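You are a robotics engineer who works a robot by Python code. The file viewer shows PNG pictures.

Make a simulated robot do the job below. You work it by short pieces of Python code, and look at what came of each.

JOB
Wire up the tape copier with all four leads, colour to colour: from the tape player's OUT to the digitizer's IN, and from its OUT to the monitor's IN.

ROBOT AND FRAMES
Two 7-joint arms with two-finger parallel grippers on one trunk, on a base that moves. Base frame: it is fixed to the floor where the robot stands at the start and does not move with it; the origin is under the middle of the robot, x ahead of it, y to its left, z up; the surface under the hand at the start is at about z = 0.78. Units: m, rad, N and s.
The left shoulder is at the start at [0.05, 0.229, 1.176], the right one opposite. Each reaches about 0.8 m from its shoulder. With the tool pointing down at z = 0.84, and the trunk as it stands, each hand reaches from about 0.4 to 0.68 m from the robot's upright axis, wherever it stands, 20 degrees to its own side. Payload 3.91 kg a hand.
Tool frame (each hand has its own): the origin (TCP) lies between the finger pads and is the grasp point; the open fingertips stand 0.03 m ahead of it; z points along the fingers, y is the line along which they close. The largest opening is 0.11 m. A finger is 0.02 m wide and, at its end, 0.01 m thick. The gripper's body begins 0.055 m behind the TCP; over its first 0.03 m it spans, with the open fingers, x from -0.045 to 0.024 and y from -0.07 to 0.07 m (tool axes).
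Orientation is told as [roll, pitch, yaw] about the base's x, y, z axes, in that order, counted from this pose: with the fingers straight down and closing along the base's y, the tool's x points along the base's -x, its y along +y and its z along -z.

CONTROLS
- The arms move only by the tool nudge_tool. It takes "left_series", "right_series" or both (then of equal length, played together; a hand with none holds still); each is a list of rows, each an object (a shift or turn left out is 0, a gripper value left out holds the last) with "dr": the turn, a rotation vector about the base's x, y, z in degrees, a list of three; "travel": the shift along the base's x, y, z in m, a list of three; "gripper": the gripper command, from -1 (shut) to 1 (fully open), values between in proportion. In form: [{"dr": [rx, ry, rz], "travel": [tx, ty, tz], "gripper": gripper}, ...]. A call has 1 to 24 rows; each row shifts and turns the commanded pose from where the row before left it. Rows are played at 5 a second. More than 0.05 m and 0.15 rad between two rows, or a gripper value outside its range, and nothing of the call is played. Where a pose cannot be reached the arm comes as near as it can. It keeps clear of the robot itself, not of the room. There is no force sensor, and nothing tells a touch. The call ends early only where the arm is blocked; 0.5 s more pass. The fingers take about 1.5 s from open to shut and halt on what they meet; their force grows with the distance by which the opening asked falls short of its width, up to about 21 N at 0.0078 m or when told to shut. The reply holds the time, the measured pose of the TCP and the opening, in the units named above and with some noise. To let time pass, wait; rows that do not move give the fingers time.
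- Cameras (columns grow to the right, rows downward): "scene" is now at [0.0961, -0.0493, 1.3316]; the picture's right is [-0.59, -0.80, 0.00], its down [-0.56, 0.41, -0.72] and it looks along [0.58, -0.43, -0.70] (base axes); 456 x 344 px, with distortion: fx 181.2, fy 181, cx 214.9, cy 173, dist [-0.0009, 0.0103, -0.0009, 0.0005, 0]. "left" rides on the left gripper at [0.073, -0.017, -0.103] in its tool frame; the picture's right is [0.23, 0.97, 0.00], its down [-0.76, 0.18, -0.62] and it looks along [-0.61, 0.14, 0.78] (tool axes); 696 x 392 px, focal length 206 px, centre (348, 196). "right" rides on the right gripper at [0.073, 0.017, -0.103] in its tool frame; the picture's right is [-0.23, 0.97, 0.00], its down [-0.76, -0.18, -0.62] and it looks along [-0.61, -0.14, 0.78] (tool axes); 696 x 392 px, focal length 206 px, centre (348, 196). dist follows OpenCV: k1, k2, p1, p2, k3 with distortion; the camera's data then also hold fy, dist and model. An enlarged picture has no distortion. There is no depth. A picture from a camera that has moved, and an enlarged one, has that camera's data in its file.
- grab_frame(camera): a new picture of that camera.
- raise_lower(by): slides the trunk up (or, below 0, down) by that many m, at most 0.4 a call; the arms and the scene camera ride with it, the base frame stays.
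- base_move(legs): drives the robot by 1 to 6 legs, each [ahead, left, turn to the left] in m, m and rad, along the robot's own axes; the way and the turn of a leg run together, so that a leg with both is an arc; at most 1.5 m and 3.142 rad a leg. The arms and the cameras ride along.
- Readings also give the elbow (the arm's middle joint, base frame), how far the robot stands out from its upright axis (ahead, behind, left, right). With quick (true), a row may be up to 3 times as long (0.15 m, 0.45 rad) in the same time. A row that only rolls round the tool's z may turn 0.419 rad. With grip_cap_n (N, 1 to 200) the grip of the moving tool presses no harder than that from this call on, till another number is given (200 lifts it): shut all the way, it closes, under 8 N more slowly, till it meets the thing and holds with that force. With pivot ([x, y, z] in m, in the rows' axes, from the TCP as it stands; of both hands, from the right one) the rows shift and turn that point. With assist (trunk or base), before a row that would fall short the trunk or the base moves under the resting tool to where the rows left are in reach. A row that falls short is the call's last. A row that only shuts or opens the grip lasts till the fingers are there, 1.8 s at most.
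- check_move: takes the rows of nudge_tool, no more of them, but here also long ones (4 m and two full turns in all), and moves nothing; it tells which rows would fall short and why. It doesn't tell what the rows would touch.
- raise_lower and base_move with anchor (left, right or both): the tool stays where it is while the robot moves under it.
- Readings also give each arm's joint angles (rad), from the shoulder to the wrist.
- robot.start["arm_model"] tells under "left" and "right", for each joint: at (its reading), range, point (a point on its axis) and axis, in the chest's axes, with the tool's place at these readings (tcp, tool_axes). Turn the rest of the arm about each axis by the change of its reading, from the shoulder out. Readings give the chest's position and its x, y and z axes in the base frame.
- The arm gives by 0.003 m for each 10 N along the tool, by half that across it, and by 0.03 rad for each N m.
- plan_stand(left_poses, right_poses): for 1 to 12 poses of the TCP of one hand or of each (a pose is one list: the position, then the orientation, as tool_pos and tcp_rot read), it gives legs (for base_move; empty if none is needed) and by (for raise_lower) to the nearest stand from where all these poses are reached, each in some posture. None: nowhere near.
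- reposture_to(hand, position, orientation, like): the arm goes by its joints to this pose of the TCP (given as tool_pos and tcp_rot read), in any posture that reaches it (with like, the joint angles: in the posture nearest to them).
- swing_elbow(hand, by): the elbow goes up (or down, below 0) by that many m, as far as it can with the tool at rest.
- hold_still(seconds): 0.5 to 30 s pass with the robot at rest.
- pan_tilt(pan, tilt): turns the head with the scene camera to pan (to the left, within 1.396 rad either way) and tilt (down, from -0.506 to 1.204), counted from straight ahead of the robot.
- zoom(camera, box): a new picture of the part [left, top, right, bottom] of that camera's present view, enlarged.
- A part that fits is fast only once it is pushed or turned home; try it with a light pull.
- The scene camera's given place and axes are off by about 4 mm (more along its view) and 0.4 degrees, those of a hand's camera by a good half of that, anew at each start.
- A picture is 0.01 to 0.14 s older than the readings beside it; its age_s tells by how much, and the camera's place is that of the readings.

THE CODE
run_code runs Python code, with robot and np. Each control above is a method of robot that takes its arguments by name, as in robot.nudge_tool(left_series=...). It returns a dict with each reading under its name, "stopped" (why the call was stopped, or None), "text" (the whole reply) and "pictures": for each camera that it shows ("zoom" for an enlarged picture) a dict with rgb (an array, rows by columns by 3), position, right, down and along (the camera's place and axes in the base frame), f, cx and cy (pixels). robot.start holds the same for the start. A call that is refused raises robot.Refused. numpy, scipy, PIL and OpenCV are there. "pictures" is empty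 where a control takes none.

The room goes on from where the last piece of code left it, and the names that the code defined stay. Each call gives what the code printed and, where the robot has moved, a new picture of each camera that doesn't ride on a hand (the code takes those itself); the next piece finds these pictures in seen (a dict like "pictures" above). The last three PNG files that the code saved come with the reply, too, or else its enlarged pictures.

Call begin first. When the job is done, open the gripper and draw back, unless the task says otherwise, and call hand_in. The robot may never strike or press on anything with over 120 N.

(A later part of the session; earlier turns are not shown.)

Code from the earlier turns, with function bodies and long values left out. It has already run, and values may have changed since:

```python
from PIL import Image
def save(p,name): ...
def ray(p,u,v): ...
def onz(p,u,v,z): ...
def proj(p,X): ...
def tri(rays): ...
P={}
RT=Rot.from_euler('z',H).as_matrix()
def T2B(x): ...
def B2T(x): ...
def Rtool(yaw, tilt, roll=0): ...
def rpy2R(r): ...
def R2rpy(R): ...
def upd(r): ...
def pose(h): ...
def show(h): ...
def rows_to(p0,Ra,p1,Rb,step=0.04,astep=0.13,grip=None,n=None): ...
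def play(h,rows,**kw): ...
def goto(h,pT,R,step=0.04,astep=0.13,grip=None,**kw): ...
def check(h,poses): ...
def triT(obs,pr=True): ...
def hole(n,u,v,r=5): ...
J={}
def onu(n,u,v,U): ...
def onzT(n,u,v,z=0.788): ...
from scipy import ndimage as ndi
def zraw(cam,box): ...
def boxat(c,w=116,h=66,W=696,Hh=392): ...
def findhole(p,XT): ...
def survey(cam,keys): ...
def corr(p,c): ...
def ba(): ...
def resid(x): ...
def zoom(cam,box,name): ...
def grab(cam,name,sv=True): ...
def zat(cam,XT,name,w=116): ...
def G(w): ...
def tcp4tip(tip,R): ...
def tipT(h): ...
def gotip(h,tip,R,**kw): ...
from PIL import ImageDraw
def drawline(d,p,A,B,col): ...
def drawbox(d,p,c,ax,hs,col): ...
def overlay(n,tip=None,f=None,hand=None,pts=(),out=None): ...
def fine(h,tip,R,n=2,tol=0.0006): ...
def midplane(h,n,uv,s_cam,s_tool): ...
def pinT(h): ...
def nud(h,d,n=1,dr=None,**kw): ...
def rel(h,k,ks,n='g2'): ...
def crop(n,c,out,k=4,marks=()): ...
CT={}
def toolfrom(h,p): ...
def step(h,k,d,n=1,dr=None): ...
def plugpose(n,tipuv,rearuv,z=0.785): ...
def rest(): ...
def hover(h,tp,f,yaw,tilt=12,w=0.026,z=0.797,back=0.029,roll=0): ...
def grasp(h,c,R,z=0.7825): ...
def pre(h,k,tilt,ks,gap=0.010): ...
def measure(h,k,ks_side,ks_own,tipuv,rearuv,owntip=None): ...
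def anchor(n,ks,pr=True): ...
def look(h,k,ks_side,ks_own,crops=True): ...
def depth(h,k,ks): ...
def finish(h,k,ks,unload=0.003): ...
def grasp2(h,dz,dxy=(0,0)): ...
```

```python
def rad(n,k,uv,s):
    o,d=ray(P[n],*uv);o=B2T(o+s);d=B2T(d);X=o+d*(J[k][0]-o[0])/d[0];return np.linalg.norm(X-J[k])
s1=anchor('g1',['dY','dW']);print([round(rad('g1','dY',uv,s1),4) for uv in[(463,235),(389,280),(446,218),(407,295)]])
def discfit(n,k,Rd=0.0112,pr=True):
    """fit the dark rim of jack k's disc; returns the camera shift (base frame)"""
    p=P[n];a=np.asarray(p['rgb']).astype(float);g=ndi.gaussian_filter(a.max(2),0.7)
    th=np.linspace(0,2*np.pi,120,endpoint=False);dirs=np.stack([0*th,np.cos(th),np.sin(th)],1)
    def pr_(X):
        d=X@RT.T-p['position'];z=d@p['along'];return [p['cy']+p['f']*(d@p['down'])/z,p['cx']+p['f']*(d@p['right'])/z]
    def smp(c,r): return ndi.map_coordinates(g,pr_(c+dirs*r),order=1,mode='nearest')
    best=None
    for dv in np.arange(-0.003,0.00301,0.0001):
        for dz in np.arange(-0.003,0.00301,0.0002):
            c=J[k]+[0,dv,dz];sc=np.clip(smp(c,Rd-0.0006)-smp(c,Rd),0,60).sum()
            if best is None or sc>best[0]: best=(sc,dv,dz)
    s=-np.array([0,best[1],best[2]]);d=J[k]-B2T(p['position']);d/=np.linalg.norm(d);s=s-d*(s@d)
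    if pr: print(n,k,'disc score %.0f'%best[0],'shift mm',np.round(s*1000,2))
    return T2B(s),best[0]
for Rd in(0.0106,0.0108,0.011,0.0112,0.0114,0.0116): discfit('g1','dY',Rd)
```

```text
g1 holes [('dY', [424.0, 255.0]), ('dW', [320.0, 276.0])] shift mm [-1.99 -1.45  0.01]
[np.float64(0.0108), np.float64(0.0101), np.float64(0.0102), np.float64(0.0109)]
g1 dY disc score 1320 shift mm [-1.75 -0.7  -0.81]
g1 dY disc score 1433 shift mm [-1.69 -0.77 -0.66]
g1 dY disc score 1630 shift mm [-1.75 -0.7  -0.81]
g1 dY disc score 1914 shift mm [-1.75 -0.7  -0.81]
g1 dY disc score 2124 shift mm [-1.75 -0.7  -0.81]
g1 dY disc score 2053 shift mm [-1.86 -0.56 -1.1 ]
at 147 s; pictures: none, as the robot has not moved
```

```python
_anchor0=anchor
def anchor(n,ks,pr=True):
    if isinstance(ks,str): return discfit(n,ks,0.0114,pr)[0]
    return _anchor0(n,ks,pr)
def circ(n,k,s,out):
    im=Image.open(out+'.png');d=ImageDraw.Draw(im)
    for t in np.linspace(0,2*np.pi,40):
        c=proj(P[n],T2B(J[k]+0.0114*np.array([0,np.cos(t),np.sin(t)]))-s);d.point([tuple(c)],fill=(0,255,0));d.ellipse([c[0]-1,c[1]-1,c[0]+1,c[1]+1],fill=(0,255,0))
    im.save(out+'.png')
e,pitch=measure('right','dY',['dY'],'dY',(391,227),(184,49))
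circ('g2','dY',anchor('g2','dY',False),'g2_o')
zat('right',J['dB'],'g4');anchor('g4',['dB'])
import os;os.remove('g4.png')
```

```text
g1 holes [('dY', [424.0, 255.0])] shift mm [-2.01 -1.5  -0.08]
g2 dY disc score 2250 shift mm [-0.66 -2.01 -0.49]
pic-vs-reading mm [-0.39 -1.43 -0.36] deg [-0.01  0.05 -0.2 ]
pin in tool [-0.0325 -0.      0.0365] pin-hole mm [-6.95 -4.36 -3.37] len 0.0530 pitch -0.0 raw [-5.88 -0.77 -2.49]
g4 holes [('dB', [351.0, 201.0])] shift mm [ 0.08  0.13 -0.1 ]
at 147 s; pictures: g1_o.png, g2_o.png
```

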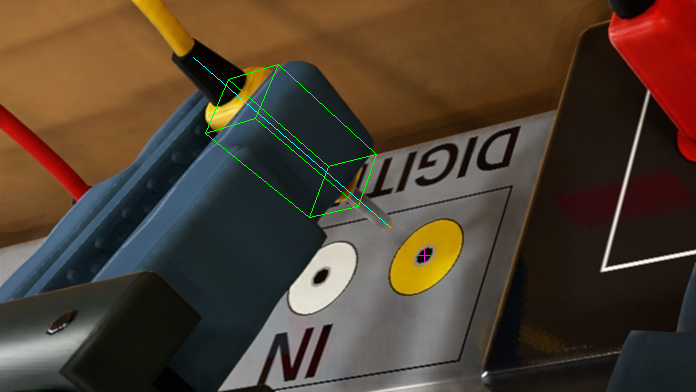

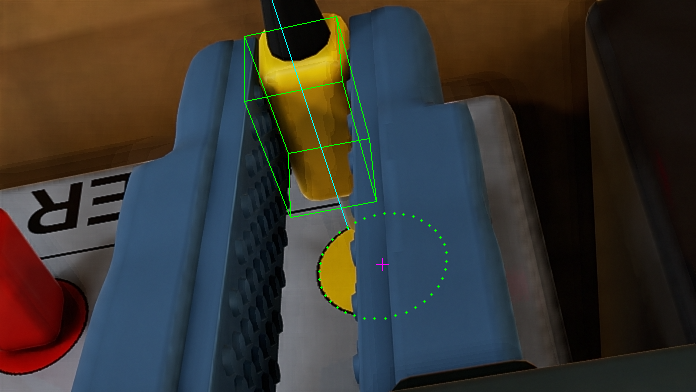

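```python
def fixCT(h,n,uvA,uvB):
    p=P[n];q,R=toolfrom(h,p)
    pts=[]
    for uv in(uvA,uvB):
        o,d=ray(p,*uv);o=R.T@(o-q);d=R.T@d;pts.append(o+d*(0.03-o[2])/d[2])
    m=(pts[0]+pts[1])/2;print(pts,m)
    t=CT[h][0].copy();t[1]-=m[1];CT[h]=(t,CT[h][1]);print(CT[h][0])
fixCT('right','g2',(256,39),(350,16))
e,pitch=measure('right','dY',['dY'],'dY',(391,227),(184,49))
```

```text
[array([ 0.0094, -0.0046,  0.03  ]), array([0.0098, 0.0093, 0.03  ])] [0.0096 0.0024 0.03  ]
[ 0.0741  0.0185 -0.1035]
g1 holes [('dY', [424.0, 255.0])] shift mm [-2.01 -1.5  -0.08]
g2 dY disc score 2250 shift mm [-0.66 -2.01 -0.49]
pic-vs-reading mm [-0.38  0.93 -0.37] deg [-0.01  0.05 -0.2 ]
pin in tool [-0.0313  0.      0.0343] pin-hole mm [-8.67 -1.99 -1.51] len 0.0524 pitch -0.0 raw [-7.62 -0.77 -0.62]
at 147 s; pictures: g2_o.png, g1_o.png
```

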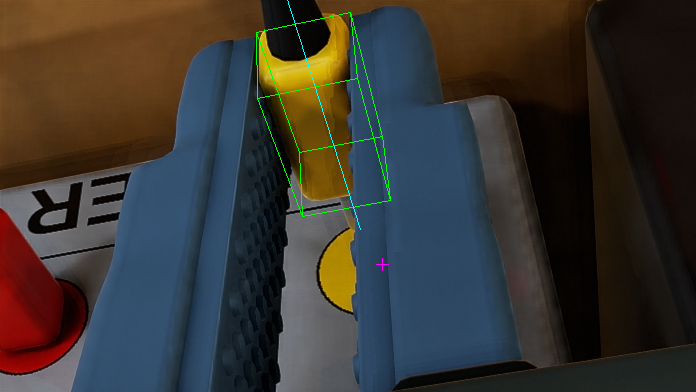

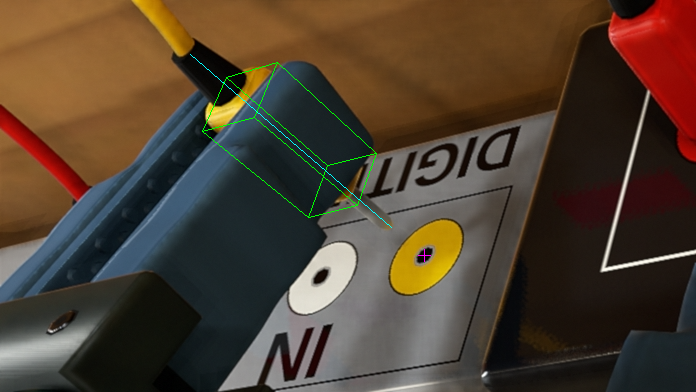

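```python
nud('right',[0.0055,0.002,0.0015],3);rest()
e=look('right','dY',['dY'],'dY')
```

```text
g1 holes [('dY', [400.0, 237.0])] shift mm [-2.01 -1.47 -0.11]
g2 dY disc score 2338 shift mm [-0.52 -2.32 -0.18]
pin-hole by own camera mm [-2.92  0.32  0.07]
c1 origin 251 144 k 3
c2 origin 200 112 k 2
at 148 s; pictures: scene, g3.png, c1.png, c2.png
```

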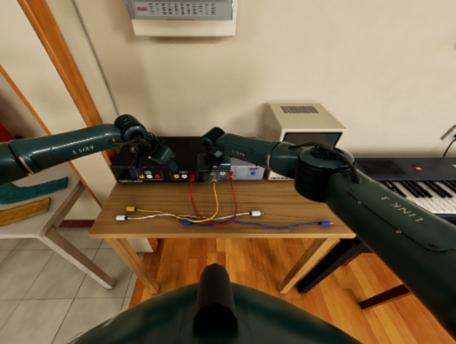

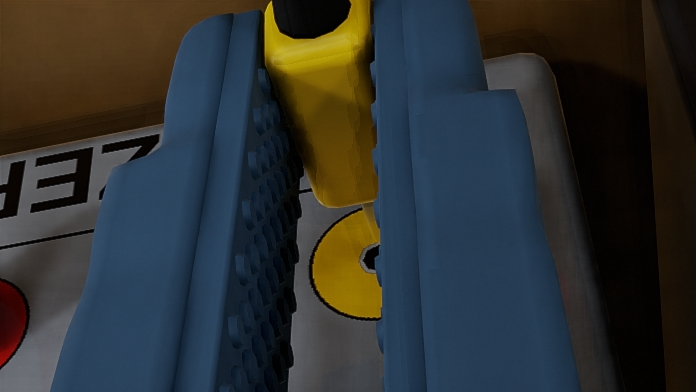

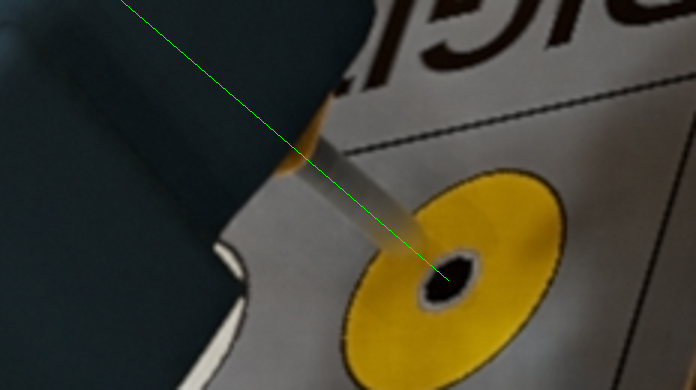

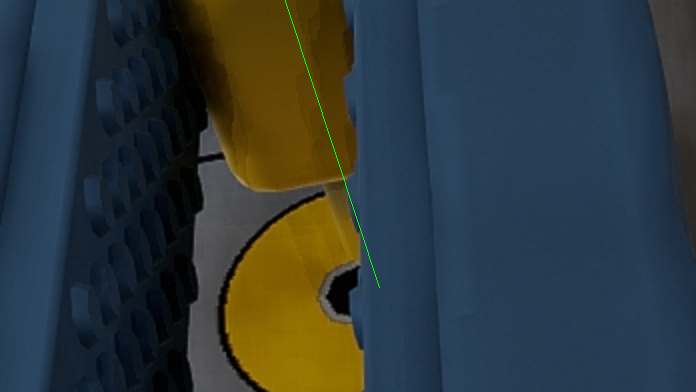

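```python
def rect(n,k,s=np.zeros(3),res=0.0001,half=0.014):
    p=P[n];a=np.asarray(p['rgb']).astype(float);t=np.arange(-half,half+1e-9,res)
    V,Z=np.meshgrid(-t,-t);X=np.stack([0*V,V,Z],-1)+J[k]
    d=X@RT.T-p['position']-s;z=d@p['along'];co=[p['cy']+p['f']*(d@p['down'])/z,p['cx']+p['f']*(d@p['right'])/z]
    return np.stack([ndi.map_coordinates(a[...,i],co,order=1,mode='nearest') for i in range(3)],-1)
ims=[]
for n,k,s in(('g4','dB',anchor('g4',['dB'])),('g1','dY',anchor('g1',['dY'])),('g3','dY',np.zeros(3))):
    r_=rect(n,k,s);ims.append(r_)
    yy,xx=np.mgrid[:r_.shape[0],:r_.shape[1]];rr=np.hypot(yy-140,xx-140)
    if n!='g3':print([int(r_.max(2)[(rr>=i-1)&(rr<i+1)].mean()) for i in range(10,136,4)])
im=Image.fromarray(np.concatenate(ims,1).astype(np.uint8));d=ImageDraw.Draw(im)
for i in range(3):
    cx=140+281*i;d.line([cx-140,140,cx+140,140],fill=(0,255,0));d.line([cx,0,cx,280],fill=(0,255,0))
im.save('c3.png')
print(P['g2']['position'],P['g3']['position'],P['g2']['along'],P['g3']['along'])
```

```text
g4 holes [('dB', [351.0, 201.0])] shift mm [ 0.08  0.13 -0.1 ]
g1 holes [('dY', [400.0, 237.0])] shift mm [-2.01 -1.47 -0.11]
[11, 11, 8, 67, 180, 169, 175, 184, 184, 183, 183, 183, 183, 183, 182, 182, 182, 182, 181, 181, 181, 179, 152, 118, 111, 120, 150, 148, 148, 148, 147, 147]
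[6, 5, 15, 69, 114, 131, 148, 153, 154, 154, 155, 155, 155, 156, 156, 156, 156, 155, 155, 156, 156, 149, 129, 109, 93, 83, 87, 88, 88, 88, 89, 89]
[ 0.4615 -0.395   0.9348] [ 0.4615 -0.395   0.9348] [ 0.7021 -0.3351 -0.6282] [ 0.7021 -0.3351 -0.6282]
at 148 s; pictures: c3.png
```

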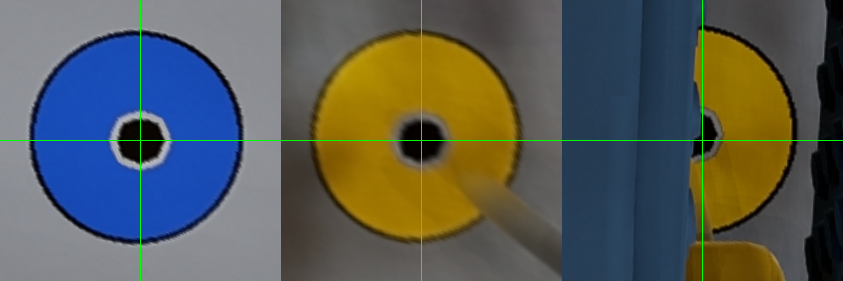

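```python
def discfit(n,k,Rd=0.0104,pr=True):
    Rd=0.0104
    p=P[n];a=np.asarray(p['rgb']).astype(float);g=ndi.gaussian_filter(a.max(2),0.6)
    th=np.linspace(0,2*np.pi,160,endpoint=False);dirs=np.stack([0*th,np.cos(th),np.sin(th)],1)
    def pr_(X):
        d=X@RT.T-p['position'];z=d@p['along'];return [p['cy']+p['f']*(d@p['down'])/z,p['cx']+p['f']*(d@p['right'])/z]
    def smp(c,r): return ndi.map_coordinates(g,pr_(c+dirs*r),order=1,mode='nearest')
    best=None
    for dv in np.arange(-0.004,0.00401,0.0001):
        for dz in np.arange(-0.004,0.00401,0.0002):
            c=J[k]+[0,dv,dz];m=smp(c,Rd)
            sc=np.clip(smp(c,Rd-0.0006)-m,0,70).sum()
            if k[0]!='p': sc+=np.clip(smp(c,Rd+0.0006)-m,-20,40).sum()
            c2=c-[0.0004,0,0];sc+=0.3*np.clip(smp(c2,0.0027)-smp(c2,0.0018),0,90).sum()
            if best is None or sc>best[0]: best=(sc,dv,dz)
    s=-np.array([-0.0004,best[1],best[2]]);d=J[k]-B2T(p['position']);d/=np.linalg.norm(d);s=s-d*(s@d)
    if pr: print(n,k,'disc score %.0f'%best[0],'shift mm',np.round(s*1000,2))
    return T2B(s),best[0]
anchor('g4','dB');anchor('g4',['dB']);anchor('g1','dY');anchor('g1',['dY']);anchor('g3','dY')
P['g2']=P['g3']
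e,pitch=measure('right','dY',['dY'],'dY',(251+430/3,144+254/3),(160,32))
```

```text
g4 dB disc score 21920 shift mm [ 0.13  0.23 -0.19]
g4 holes [('dB', [351.0, 201.0])] shift mm [ 0.08  0.13 -0.1 ]
g1 dY disc score 8391 shift mm [-1.75 -1.18 -0.2 ]
g1 holes [('dY', [400.0, 237.0])] shift mm [-2.01 -1.47 -0.11]
g3 dY disc score 10092 shift mm [-0.41 -0.87 -0.33]
g1 holes [('dY', [400.0, 237.0])] shift mm [-2.01 -1.47 -0.11]
g2 dY disc score 10092 shift mm [-0.41 -0.87 -0.33]
pic-vs-reading mm [-0.74  1.11  0.8 ] deg [ 0.13  0.08 -0.21]
pin in tool [-0.0308  0.      0.0334] pin-hole mm [-3.43  1.77  0.63] len 0.0594 pitch -1.0 raw [-2.23  1.62  0.24]
at 148 s; pictures: g2_o.png, g1_o.png
```

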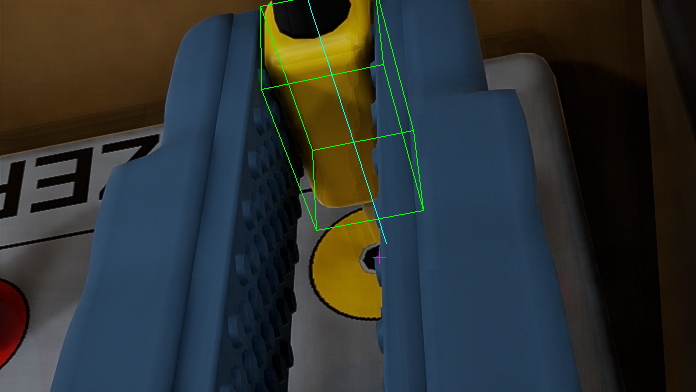

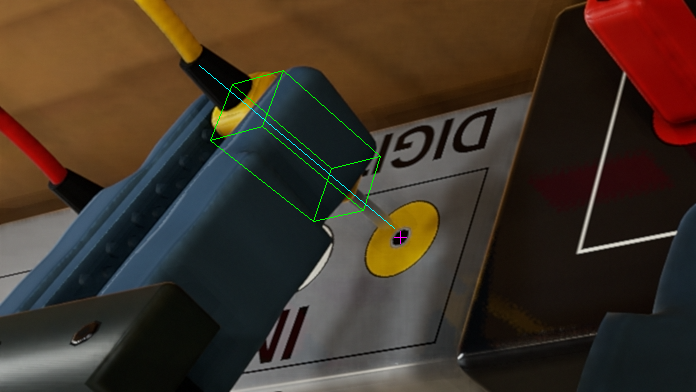

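```python
nud('right',[0.0005,-0.0016,-0.0008],2);rest()
e=look('right','dY',['dY'],'dY')
```

```text
g1 holes [('dY', [400.0, 237.0])] shift mm [-1.99 -1.48 -0.08]
g2 dY disc score 6702 shift mm [ 0.12 -1.46  0.43]
pin-hole by own camera mm [-3.75  0.3  -0.07]
c1 origin 251 144 k 3
c2 origin 189 106 k 2
at 150 s; pictures: scene, g3.png, c1.png, c2.png
```

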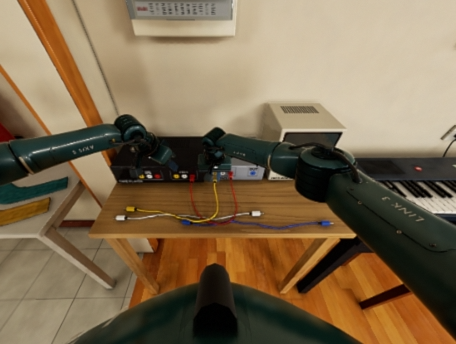

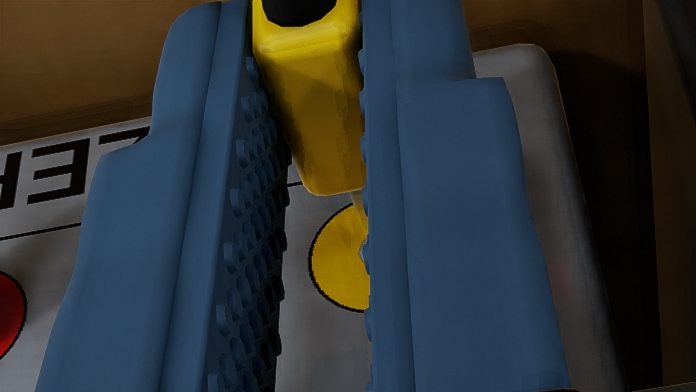

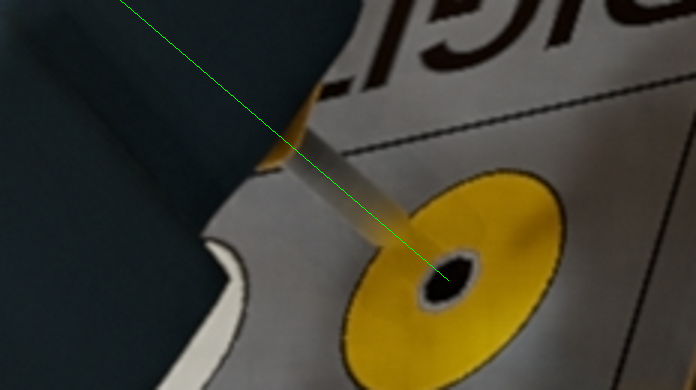

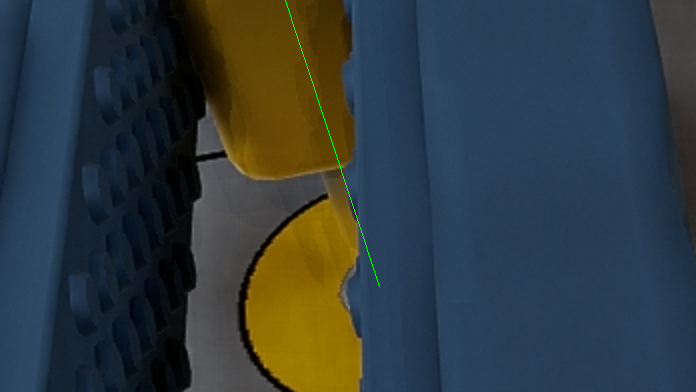

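```python
print(robot.check_move(right_series=[dict(travel=T2B([0.022,0,0]).tolist())])['text'])
nud('right',[0.001,-0.0002,-0.0002],1);nud('right',[0.007,0,0],4);rest()
e=look('right','dY',[],'dY');show('right')
```

```text
every row is in reach
g1 holes [] shift mm [0. 0. 0.]
g2 dY disc score 6213 shift mm [ 0.36 -1.09  0.63]
pin-hole by own camera mm [ 3.66 -0.08 -0.44]
c1 origin 239 139 k 3
c2 origin 186 102 k 2
right T pos [ 0.6509 -0.2842  0.8487] roll -0.1 tilt 12.9 yaw -0.1 w 0.0121 j [1.356, -0.077, -1.688, 0.648, -1.785, 1.18, -2.344] stopped None
at 152 s; pictures: scene, g3.png, c1.png, c2.png
```

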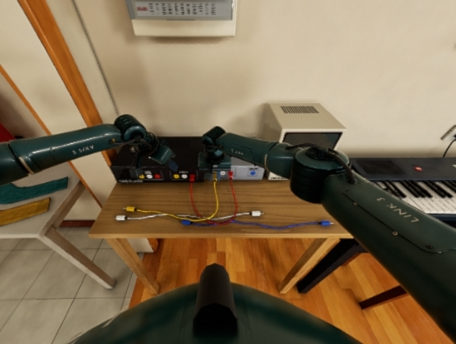

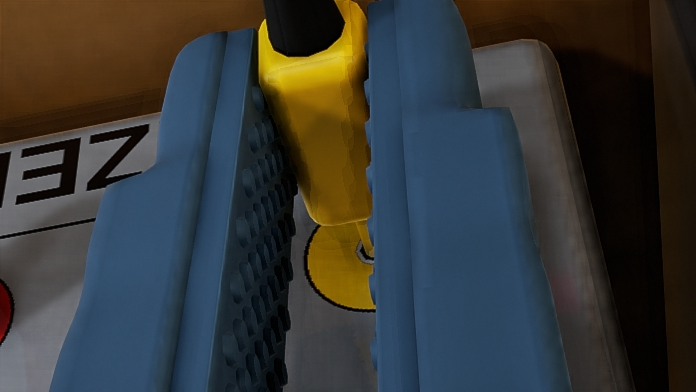

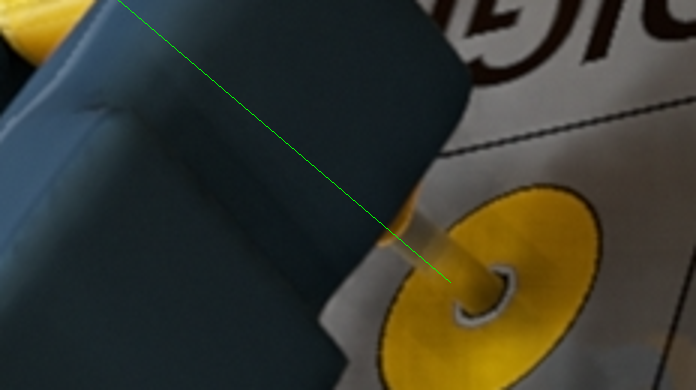

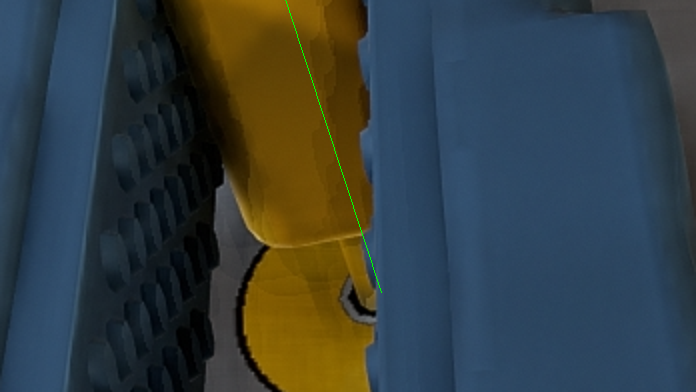

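```python
def home(h,k,ks,steps=((0.009,5),(0.002,2),(0.002,2))):
    o='left' if h=='right' else 'right'
    for d,n in steps:
        nud(h,[d,0,0],n);rest();e=depth(h,k,ks)
    zat(h,J[k]-[0.012,0,0],'g3');zat(o,J[k]-[0.012,0,0],'g1')
home('right','dY','dY')
```

```text
depth: anchored [ 9.7 -0.1  0.2] at level 9.9 raw [11.2 -0.1 -1. ]
depth: anchored [12.1 -0.5 -1.3] at level 10.7 raw [12.5 -1.4 -0.1]
depth: anchored [13.6 -0.4 -0.5] at level 13.1 raw [14.9  0.9 -0. ]
at 156 s; pictures: scene, g2.png, g3.png, g1.png
```

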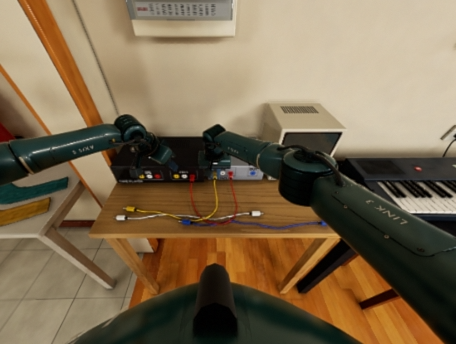

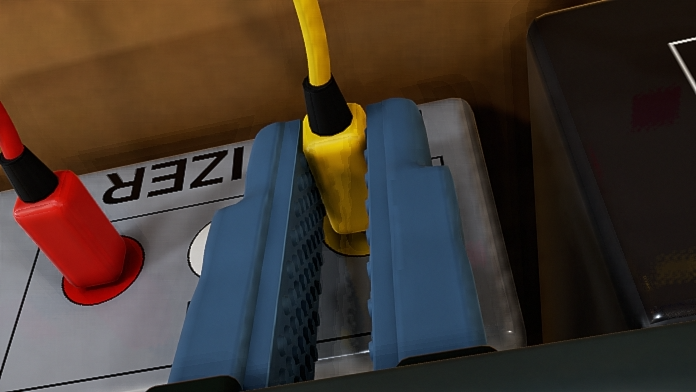

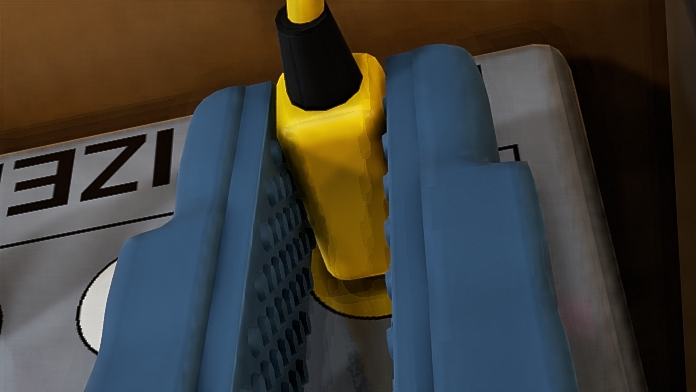

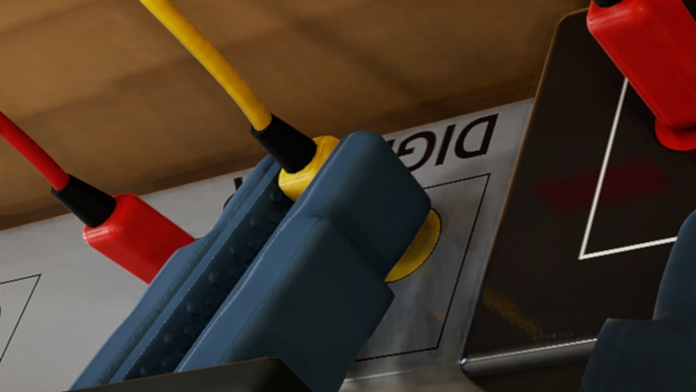

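```python
home('right','dY','dY',((0.0015,2),))
```

```text
depth: anchored [15.3 -0.4 -0.6] at level 14.7 raw [18.5  1.8 -1.5]
at 157 s; pictures: scene, g2.png, g3.png, g1.png
```

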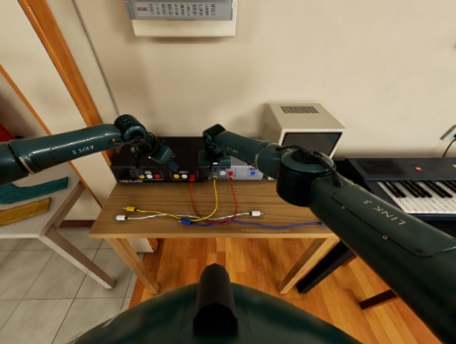

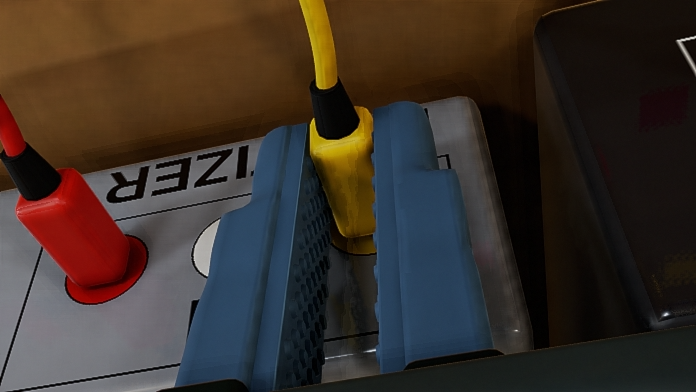

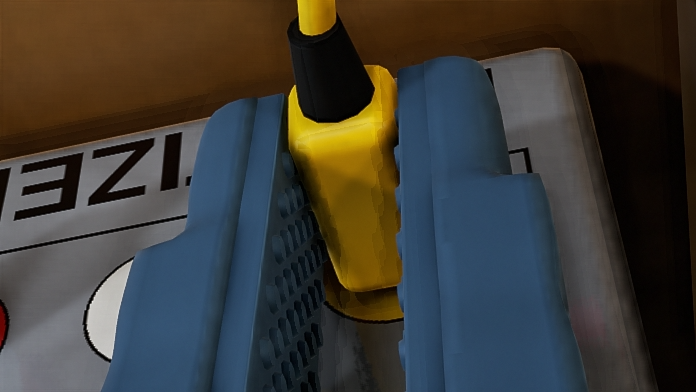

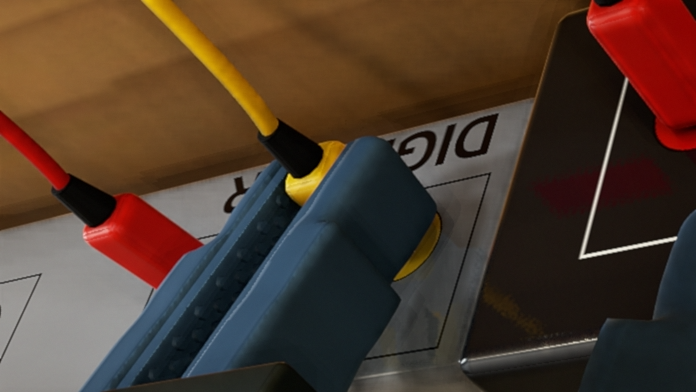

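```python
home('right','dY','dY',((0.001,2),))
import shutil;shutil.copy('g3.png','k3.png')
finish('right','dY','dY',unload=0.0035)
```

```text
depth: anchored [15.5 -0.5 -0.6] at level 14.8 raw [18.6  1.9 -1.6]
depth: anchored [15.  -0.2  0.1] at level 15.1 raw [18.6  1.8 -1.5]
depth: anchored [15.4 -0.4 -0.2] at level 15.2 raw [18.6  1.8 -1.5]
released [17.4 -0.7  0.1] 0.0188
at 164 s; pictures: scene, k3.png, g1.png, g2.png
```

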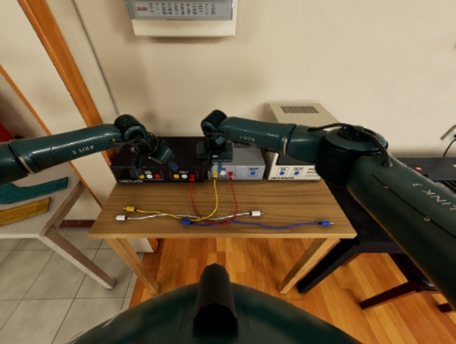

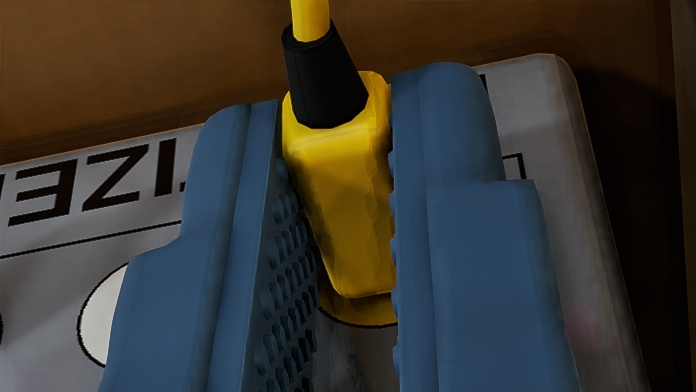

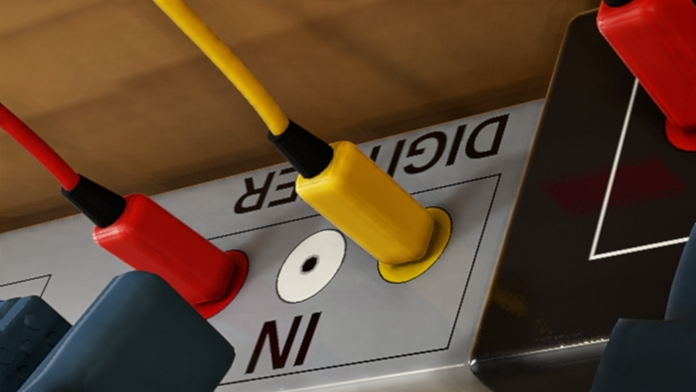

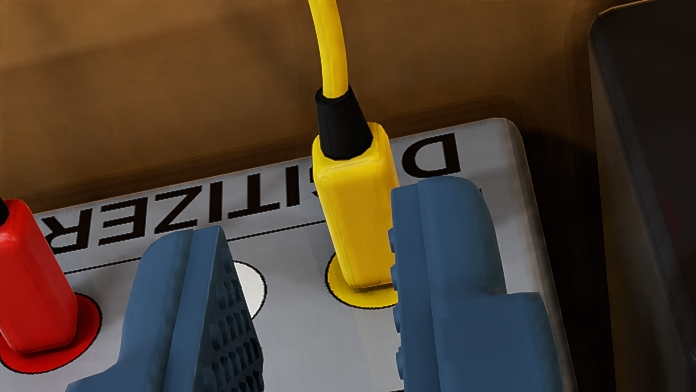

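```python
gotip('left',[0.56,0.0,0.95],Rtool(0,15))
gotip('right',[0.50,-0.27,0.93],Rtool(0,5));rest()
grab('right','g0');zat('right',[0.49,-0.23,0.785],'g1',260)
gotip('right',[0.52,-0.45,0.93],Rtool(-45,12))
zoom('scene',[110,165,290,240],'g2')
```

```text
left T pos [0.5524 0.0002 0.9808] roll -0.4 tilt 15.0 yaw 0.2 w 0.0302 j [1.524, 0.977, -1.532, 1.731, -1.775, 1.381, -2.37] stopped None
right T pos [ 0.4983 -0.2666  0.9597] roll -0.2 tilt 5.3 yaw 0.1 w 0.0188 j [1.559, 0.194, -1.625, 1.522, -1.67, 1.494, -1.808] stopped None
right T pos [ 0.5162 -0.4473  0.9605] roll 0.5 tilt 12.3 yaw -45.2 w 0.0188 j [1.578, 0.646, -1.662, 1.772, -1.785, 1.55, -1.216] stopped None
at 169 s; pictures: scene, g0.png, g1.png, g2.png
```

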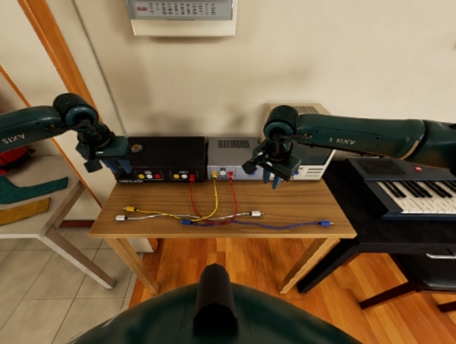

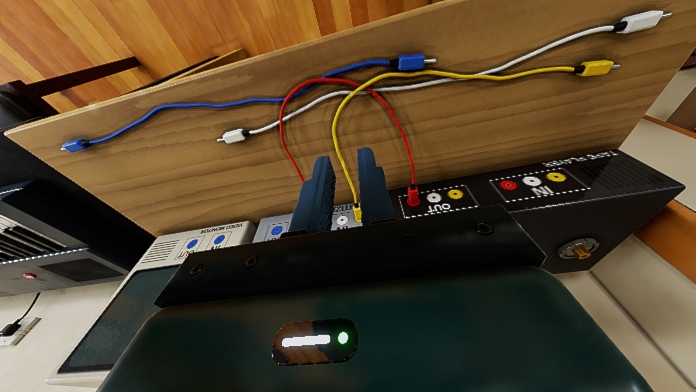

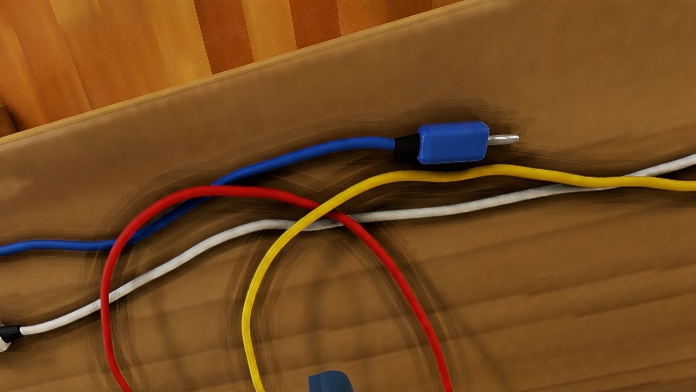

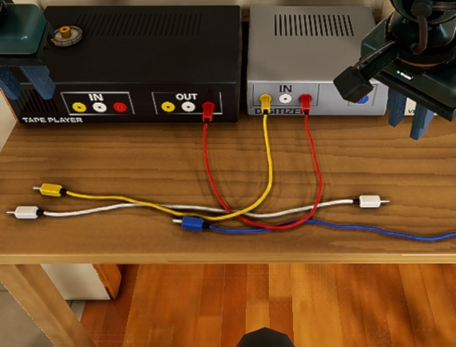

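```python
R=Rtool(-90,12)
gotip('right',[0.516,-0.435,0.88],R,grip=G(0.028))
gotip('right',[0.516,-0.437,0.83],R);rest()
zat('right',[0.516,-0.43,0.785],'g1',130)
```

```text
right T pos [ 0.5165 -0.4286  0.9086] roll -0.1 tilt 11.9 yaw -90.0 w 0.0278 j [1.459, 0.499, -1.658, 1.571, -1.766, 1.616, -0.48] stopped None
right T pos [ 0.5162 -0.4325  0.8599] roll -0.1 tilt 11.9 yaw -89.9 w 0.0278 j [1.379, 0.489, -1.7, 1.529, -1.833, 1.531, -0.487] stopped None
at 172 s; pictures: scene, g1.png
```

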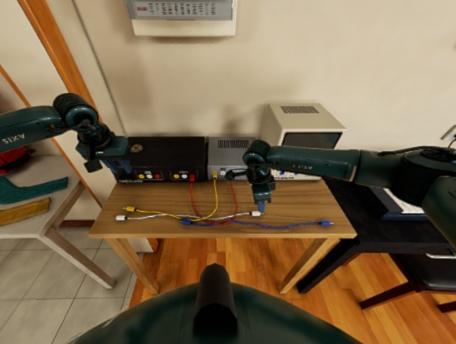

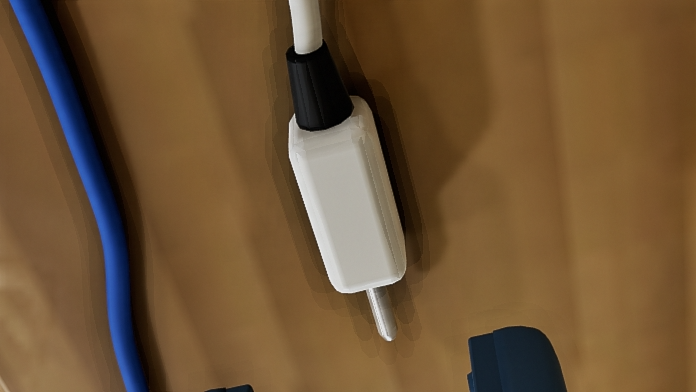

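```python
tp,f,yaw=plugpose('g1',(391,340),(307,45))
c,R=hover('right',tp,f,yaw,w=0.024,tilt=13)
tp2,f2,_=None,None,None
```

```text
tip [ 0.5165 -0.4581  0.785 ] len 0.0533 yaw -89.5
right T pos [ 0.5159 -0.4228  0.8404] roll -0.1 tilt 13.0 yaw -89.5 w 0.024 j [1.349, 0.436, -1.721, 1.477, -1.861, 1.513, -0.485] stopped None
right T pos [ 0.5169 -0.4194  0.8263] roll -0.1 tilt 13.0 yaw -89.5 w 0.024 j [1.326, 0.422, -1.73, 1.452, -1.876, 1.492, -0.485] stopped None
tip [ 0.5168 -0.4262  0.7973] target [ 0.5162 -0.4291  0.785 ]
at 174 s; pictures: scene, h1.png, h1_o.png
```

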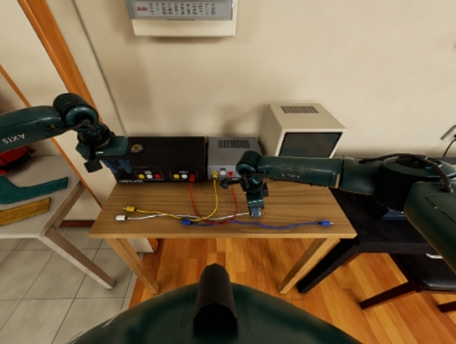

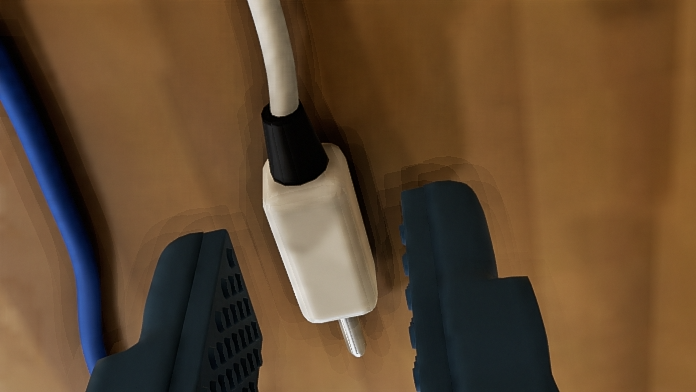

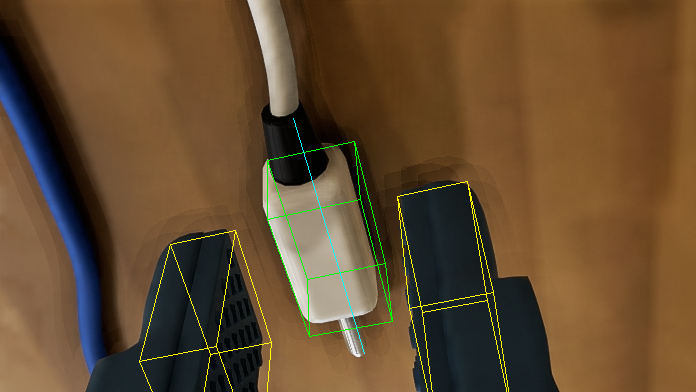

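```python
grasp2('right',-0.015,(-0.0005,-0.0007))
gotip('right',[0.49,-0.39,0.92],Rtool(-92,13),step=0.02)
zoom('scene',[110,165,290,240],'g1')
gotip('right',[0.41,-0.34,0.96],Rtool(-100,13),step=0.015)
zoom('scene',[110,165,290,240],'g2')
```

```text
tip [ 0.5163 -0.4281  0.7825]
right T pos [ 0.5163 -0.4213  0.8117] roll 0.0 tilt 13.0 yaw -89.5 w 0.0119 j [1.302, 0.414, -1.742, 1.426, -1.894, 1.464, -0.49] stopped None
tip [ 0.5163 -0.4281  0.7825]
right T pos [ 0.4902 -0.3854  0.9485] roll 0.1 tilt 13.0 yaw -91.7 w 0.0119 j [1.518, 0.412, -1.635, 1.635, -1.695, 1.703, -0.314] stopped None
right T pos [ 0.4122 -0.3335  0.9891] roll 0.1 tilt 13.1 yaw -100.4 w 0.0119 j [1.602, 0.316, -1.614, 1.826, -1.524, 1.756, 0.124] stopped None
at 182 s; pictures: scene, h1.png, g1.png, g2.png
```

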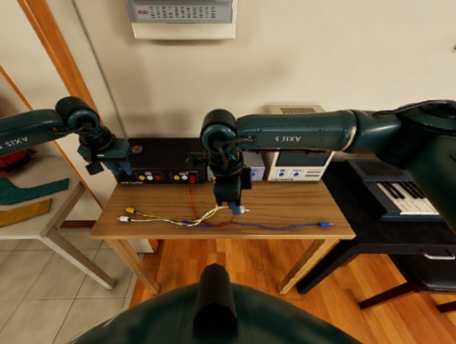

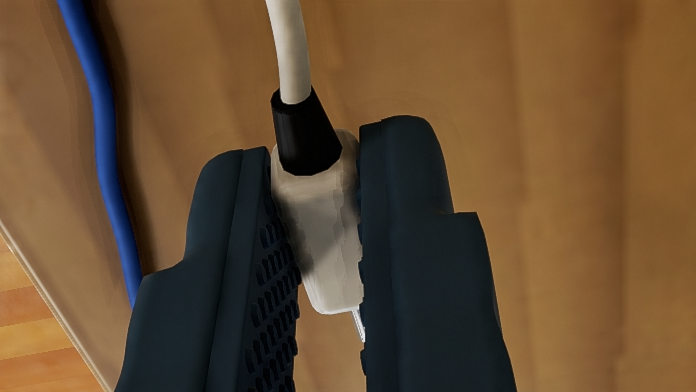

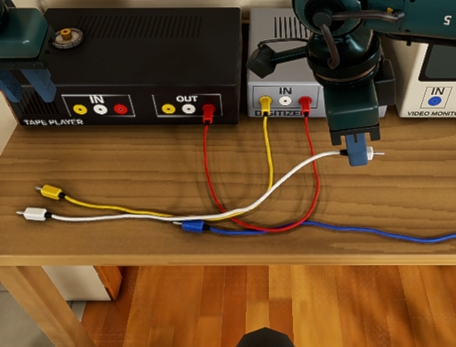

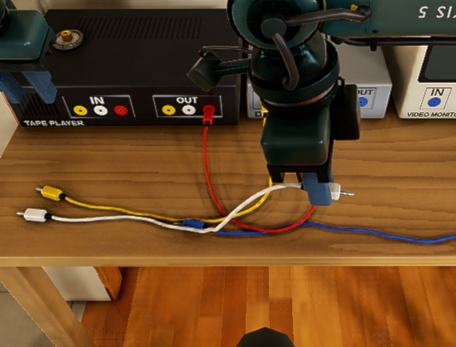

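```python
gotip('right',[0.54,-0.36,0.95],Rtool(-65,13),step=0.02)
gotip('right',[0.615,-0.335,0.92],Rtool(-20,13),step=0.02)
gotip('right',[0.615,-0.317,0.865],Rtool(0,13),step=0.015)
gotip('left',[0.62,-0.10,0.93],Rtool(-20,24))
gotip('left',[0.635,-0.165,0.905],Rtool(-34,28))
j=J['dW']+[0.001,0.001,0]
gotip('right',[j[0]-0.052,j[1],0.848],Rtool(0,13),step=0.01);rest()
zat('left',j-[0.03,0,0],'g1',160);zat('right',j-[0.03,0,0],'g2',200);zoom('scene',[110,165,290,240],'g3')
```

```text
right T pos [ 0.5372 -0.3534  0.9813] roll -0.1 tilt 12.9 yaw -65.0 w 0.0119 j [1.606, 0.291, -1.662, 1.459, -1.695, 1.646, -0.841] stopped None
right T pos [ 0.6093 -0.3317  0.9478] roll 0.0 tilt 13.1 yaw -19.9 w 0.0119 j [1.548, 0.202, -1.693, 1.192, -1.77, 1.396, -1.77] stopped None
right T pos [ 0.6084 -0.3171  0.8946] roll 0.0 tilt 13.0 yaw -0.0 w 0.0119 j [1.459, 0.192, -1.73, 1.168, -1.803, 1.244, -2.101] stopped None
left T pos [ 0.6091 -0.0935  0.9561] roll -0.1 tilt 24.1 yaw -19.8 w 0.0302 j [1.438, 0.742, -1.532, 1.578, -1.881, 1.154, -2.602] stopped None
left T pos [ 0.6244 -0.1583  0.9304] roll 0.2 tilt 27.7 yaw -33.9 w 0.0302 j [1.379, 0.606, -1.534, 1.471, -1.876, 1.018, -2.815] stopped None
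right T pos [ 0.6244 -0.3161  0.8755] roll 0.0 tilt 13.0 yaw 0.1 w 0.0119 j [1.424, 0.14, -1.731, 1.037, -1.799, 1.21, -2.173] stopped None
at 191 s; pictures: scene, g1.png, g2.png, g3.png
```

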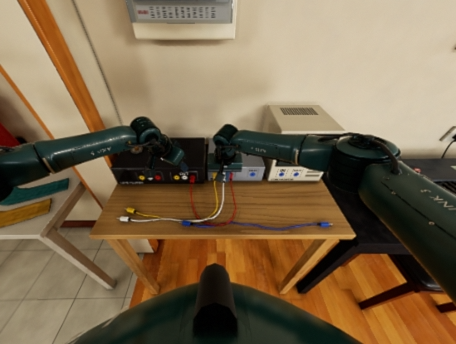

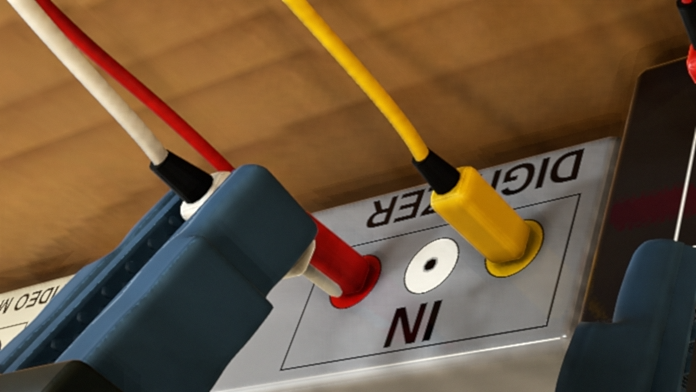

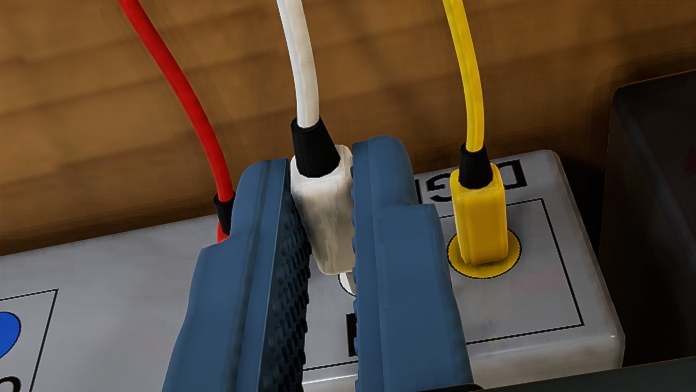

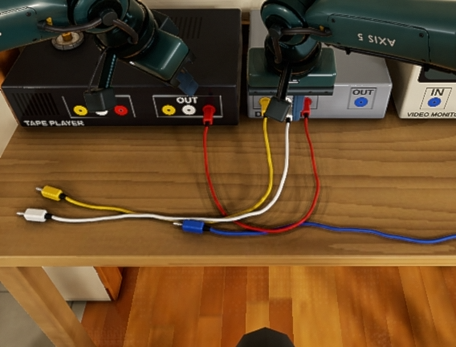

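```python
for k in('dY','dW','dR'): J[k]=J[k]+[0.0008,0.001,0]
j=J['dW']
gotip('right',[j[0]-0.046,j[1],j[2]-0.001],Rtool(0,13),step=0.008)
gotip('right',[j[0]-0.040,j[1],j[2]-0.002],Rtool(0,13),step=0.004);rest()
zat('left',j-[0.018,0,0],'g1');zat('right',j-[0.018,0,0],'g2',140)
```

```text
right T pos [ 0.6308 -0.3162  0.8519] roll 0.0 tilt 13.0 yaw -0.0 w 0.0119 j [1.379, 0.096, -1.74, 0.932, -1.803, 1.166, -2.222] stopped None
right T pos [ 0.6374 -0.3152  0.8509] roll 0.0 tilt 13.0 yaw -0.0 w 0.0119 j [1.374, 0.077, -1.735, 0.885, -1.796, 1.162, -2.25] stopped None
at 194 s; pictures: scene, g1.png, g2.png
```

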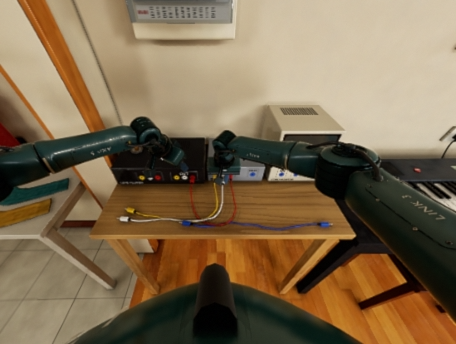

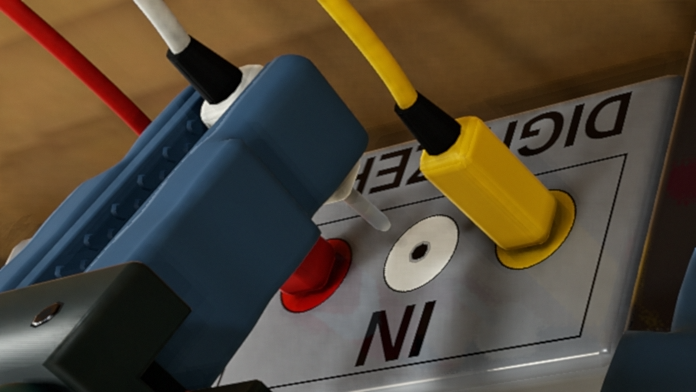

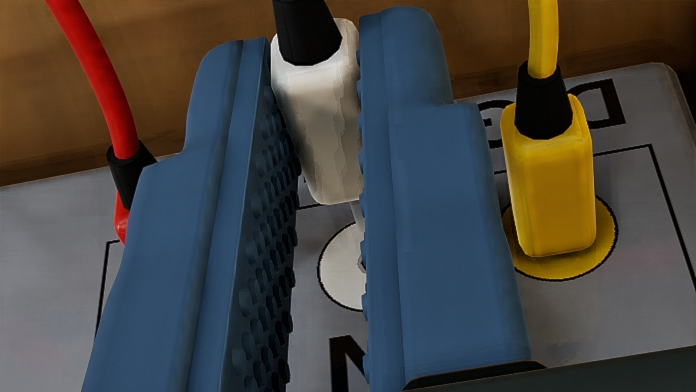

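```python
e,pitch=measure('right','dW',['dW'],'dW',(389,229),(178,46))
import shutil;shutil.copy('g2_o.png','m2.png')
if abs(e[1])<0.004 and abs(e[2])<0.004:
    nud('right',[-0.0032-e[0],-e[1],-e[2]],3);rest()
    e=look('right','dW',['dW'],'dW')
    shutil.copy('m2.png','m3.png')
```

```text
g1 holes [('dW', [419.0, 251.0])] shift mm [-1.13 -0.94  0.07]
g2 dW disc score 7738 shift mm [-0.06 -0.13 -0.05]
pic-vs-reading mm [-0.93  0.83 -0.44] deg [-0.09 -0.02 -0.28]
pin in tool [-0.0312  0.      0.033 ] pin-hole mm [-9.95  1.47  1.91] len 0.0522 pitch 0.3 raw [-8.99  0.99  2.38]
g1 holes [('dW', [395.0, 233.0])] shift mm [-1.14 -0.96  0.09]
g2 dW disc score 6273 shift mm [0.32 0.81 0.26]
pin-hole by own camera mm [-2.93 -0.67  1.23]
c1 origin 246 139 k 3
c2 origin 171 109 k 2
at 195 s; pictures: scene, c1.png, c2.png, m3.png
```

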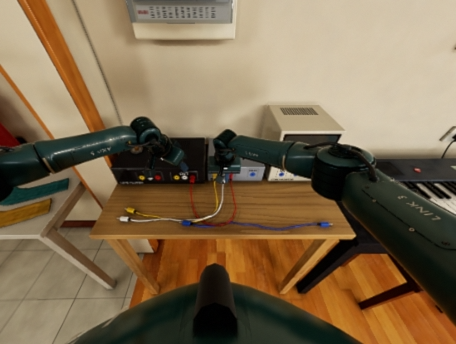

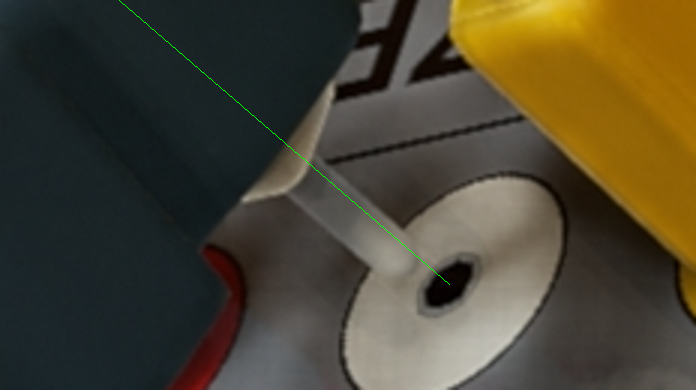

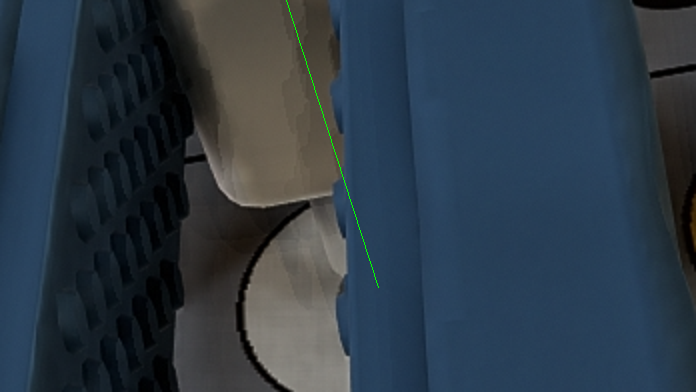

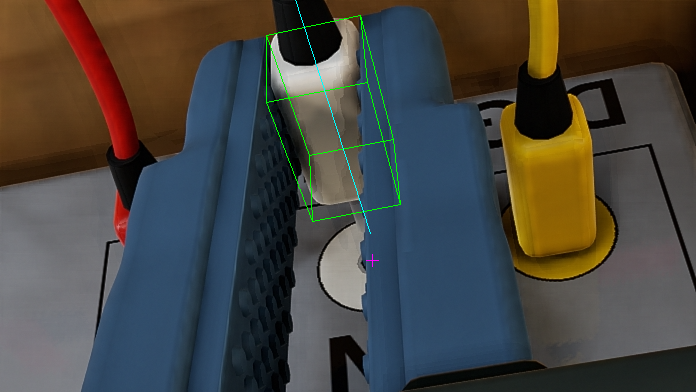

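```python
nud('right',[0.0005,0.0006,-0.0012],2);rest()
e=look('right','dW',['dW'],'dW')
```

```text
g1 holes [('dW', [395.0, 233.0])] shift mm [-1.14 -0.96  0.09]
g2 dW disc score 7038 shift mm [ 0.33 -0.19  0.45]
pin-hole by own camera mm [-1.93  0.52 -0.19]
c1 origin 246 139 k 3
c2 origin 179 108 k 2
at 196 s; pictures: scene, g3.png, c1.png, c2.png
```

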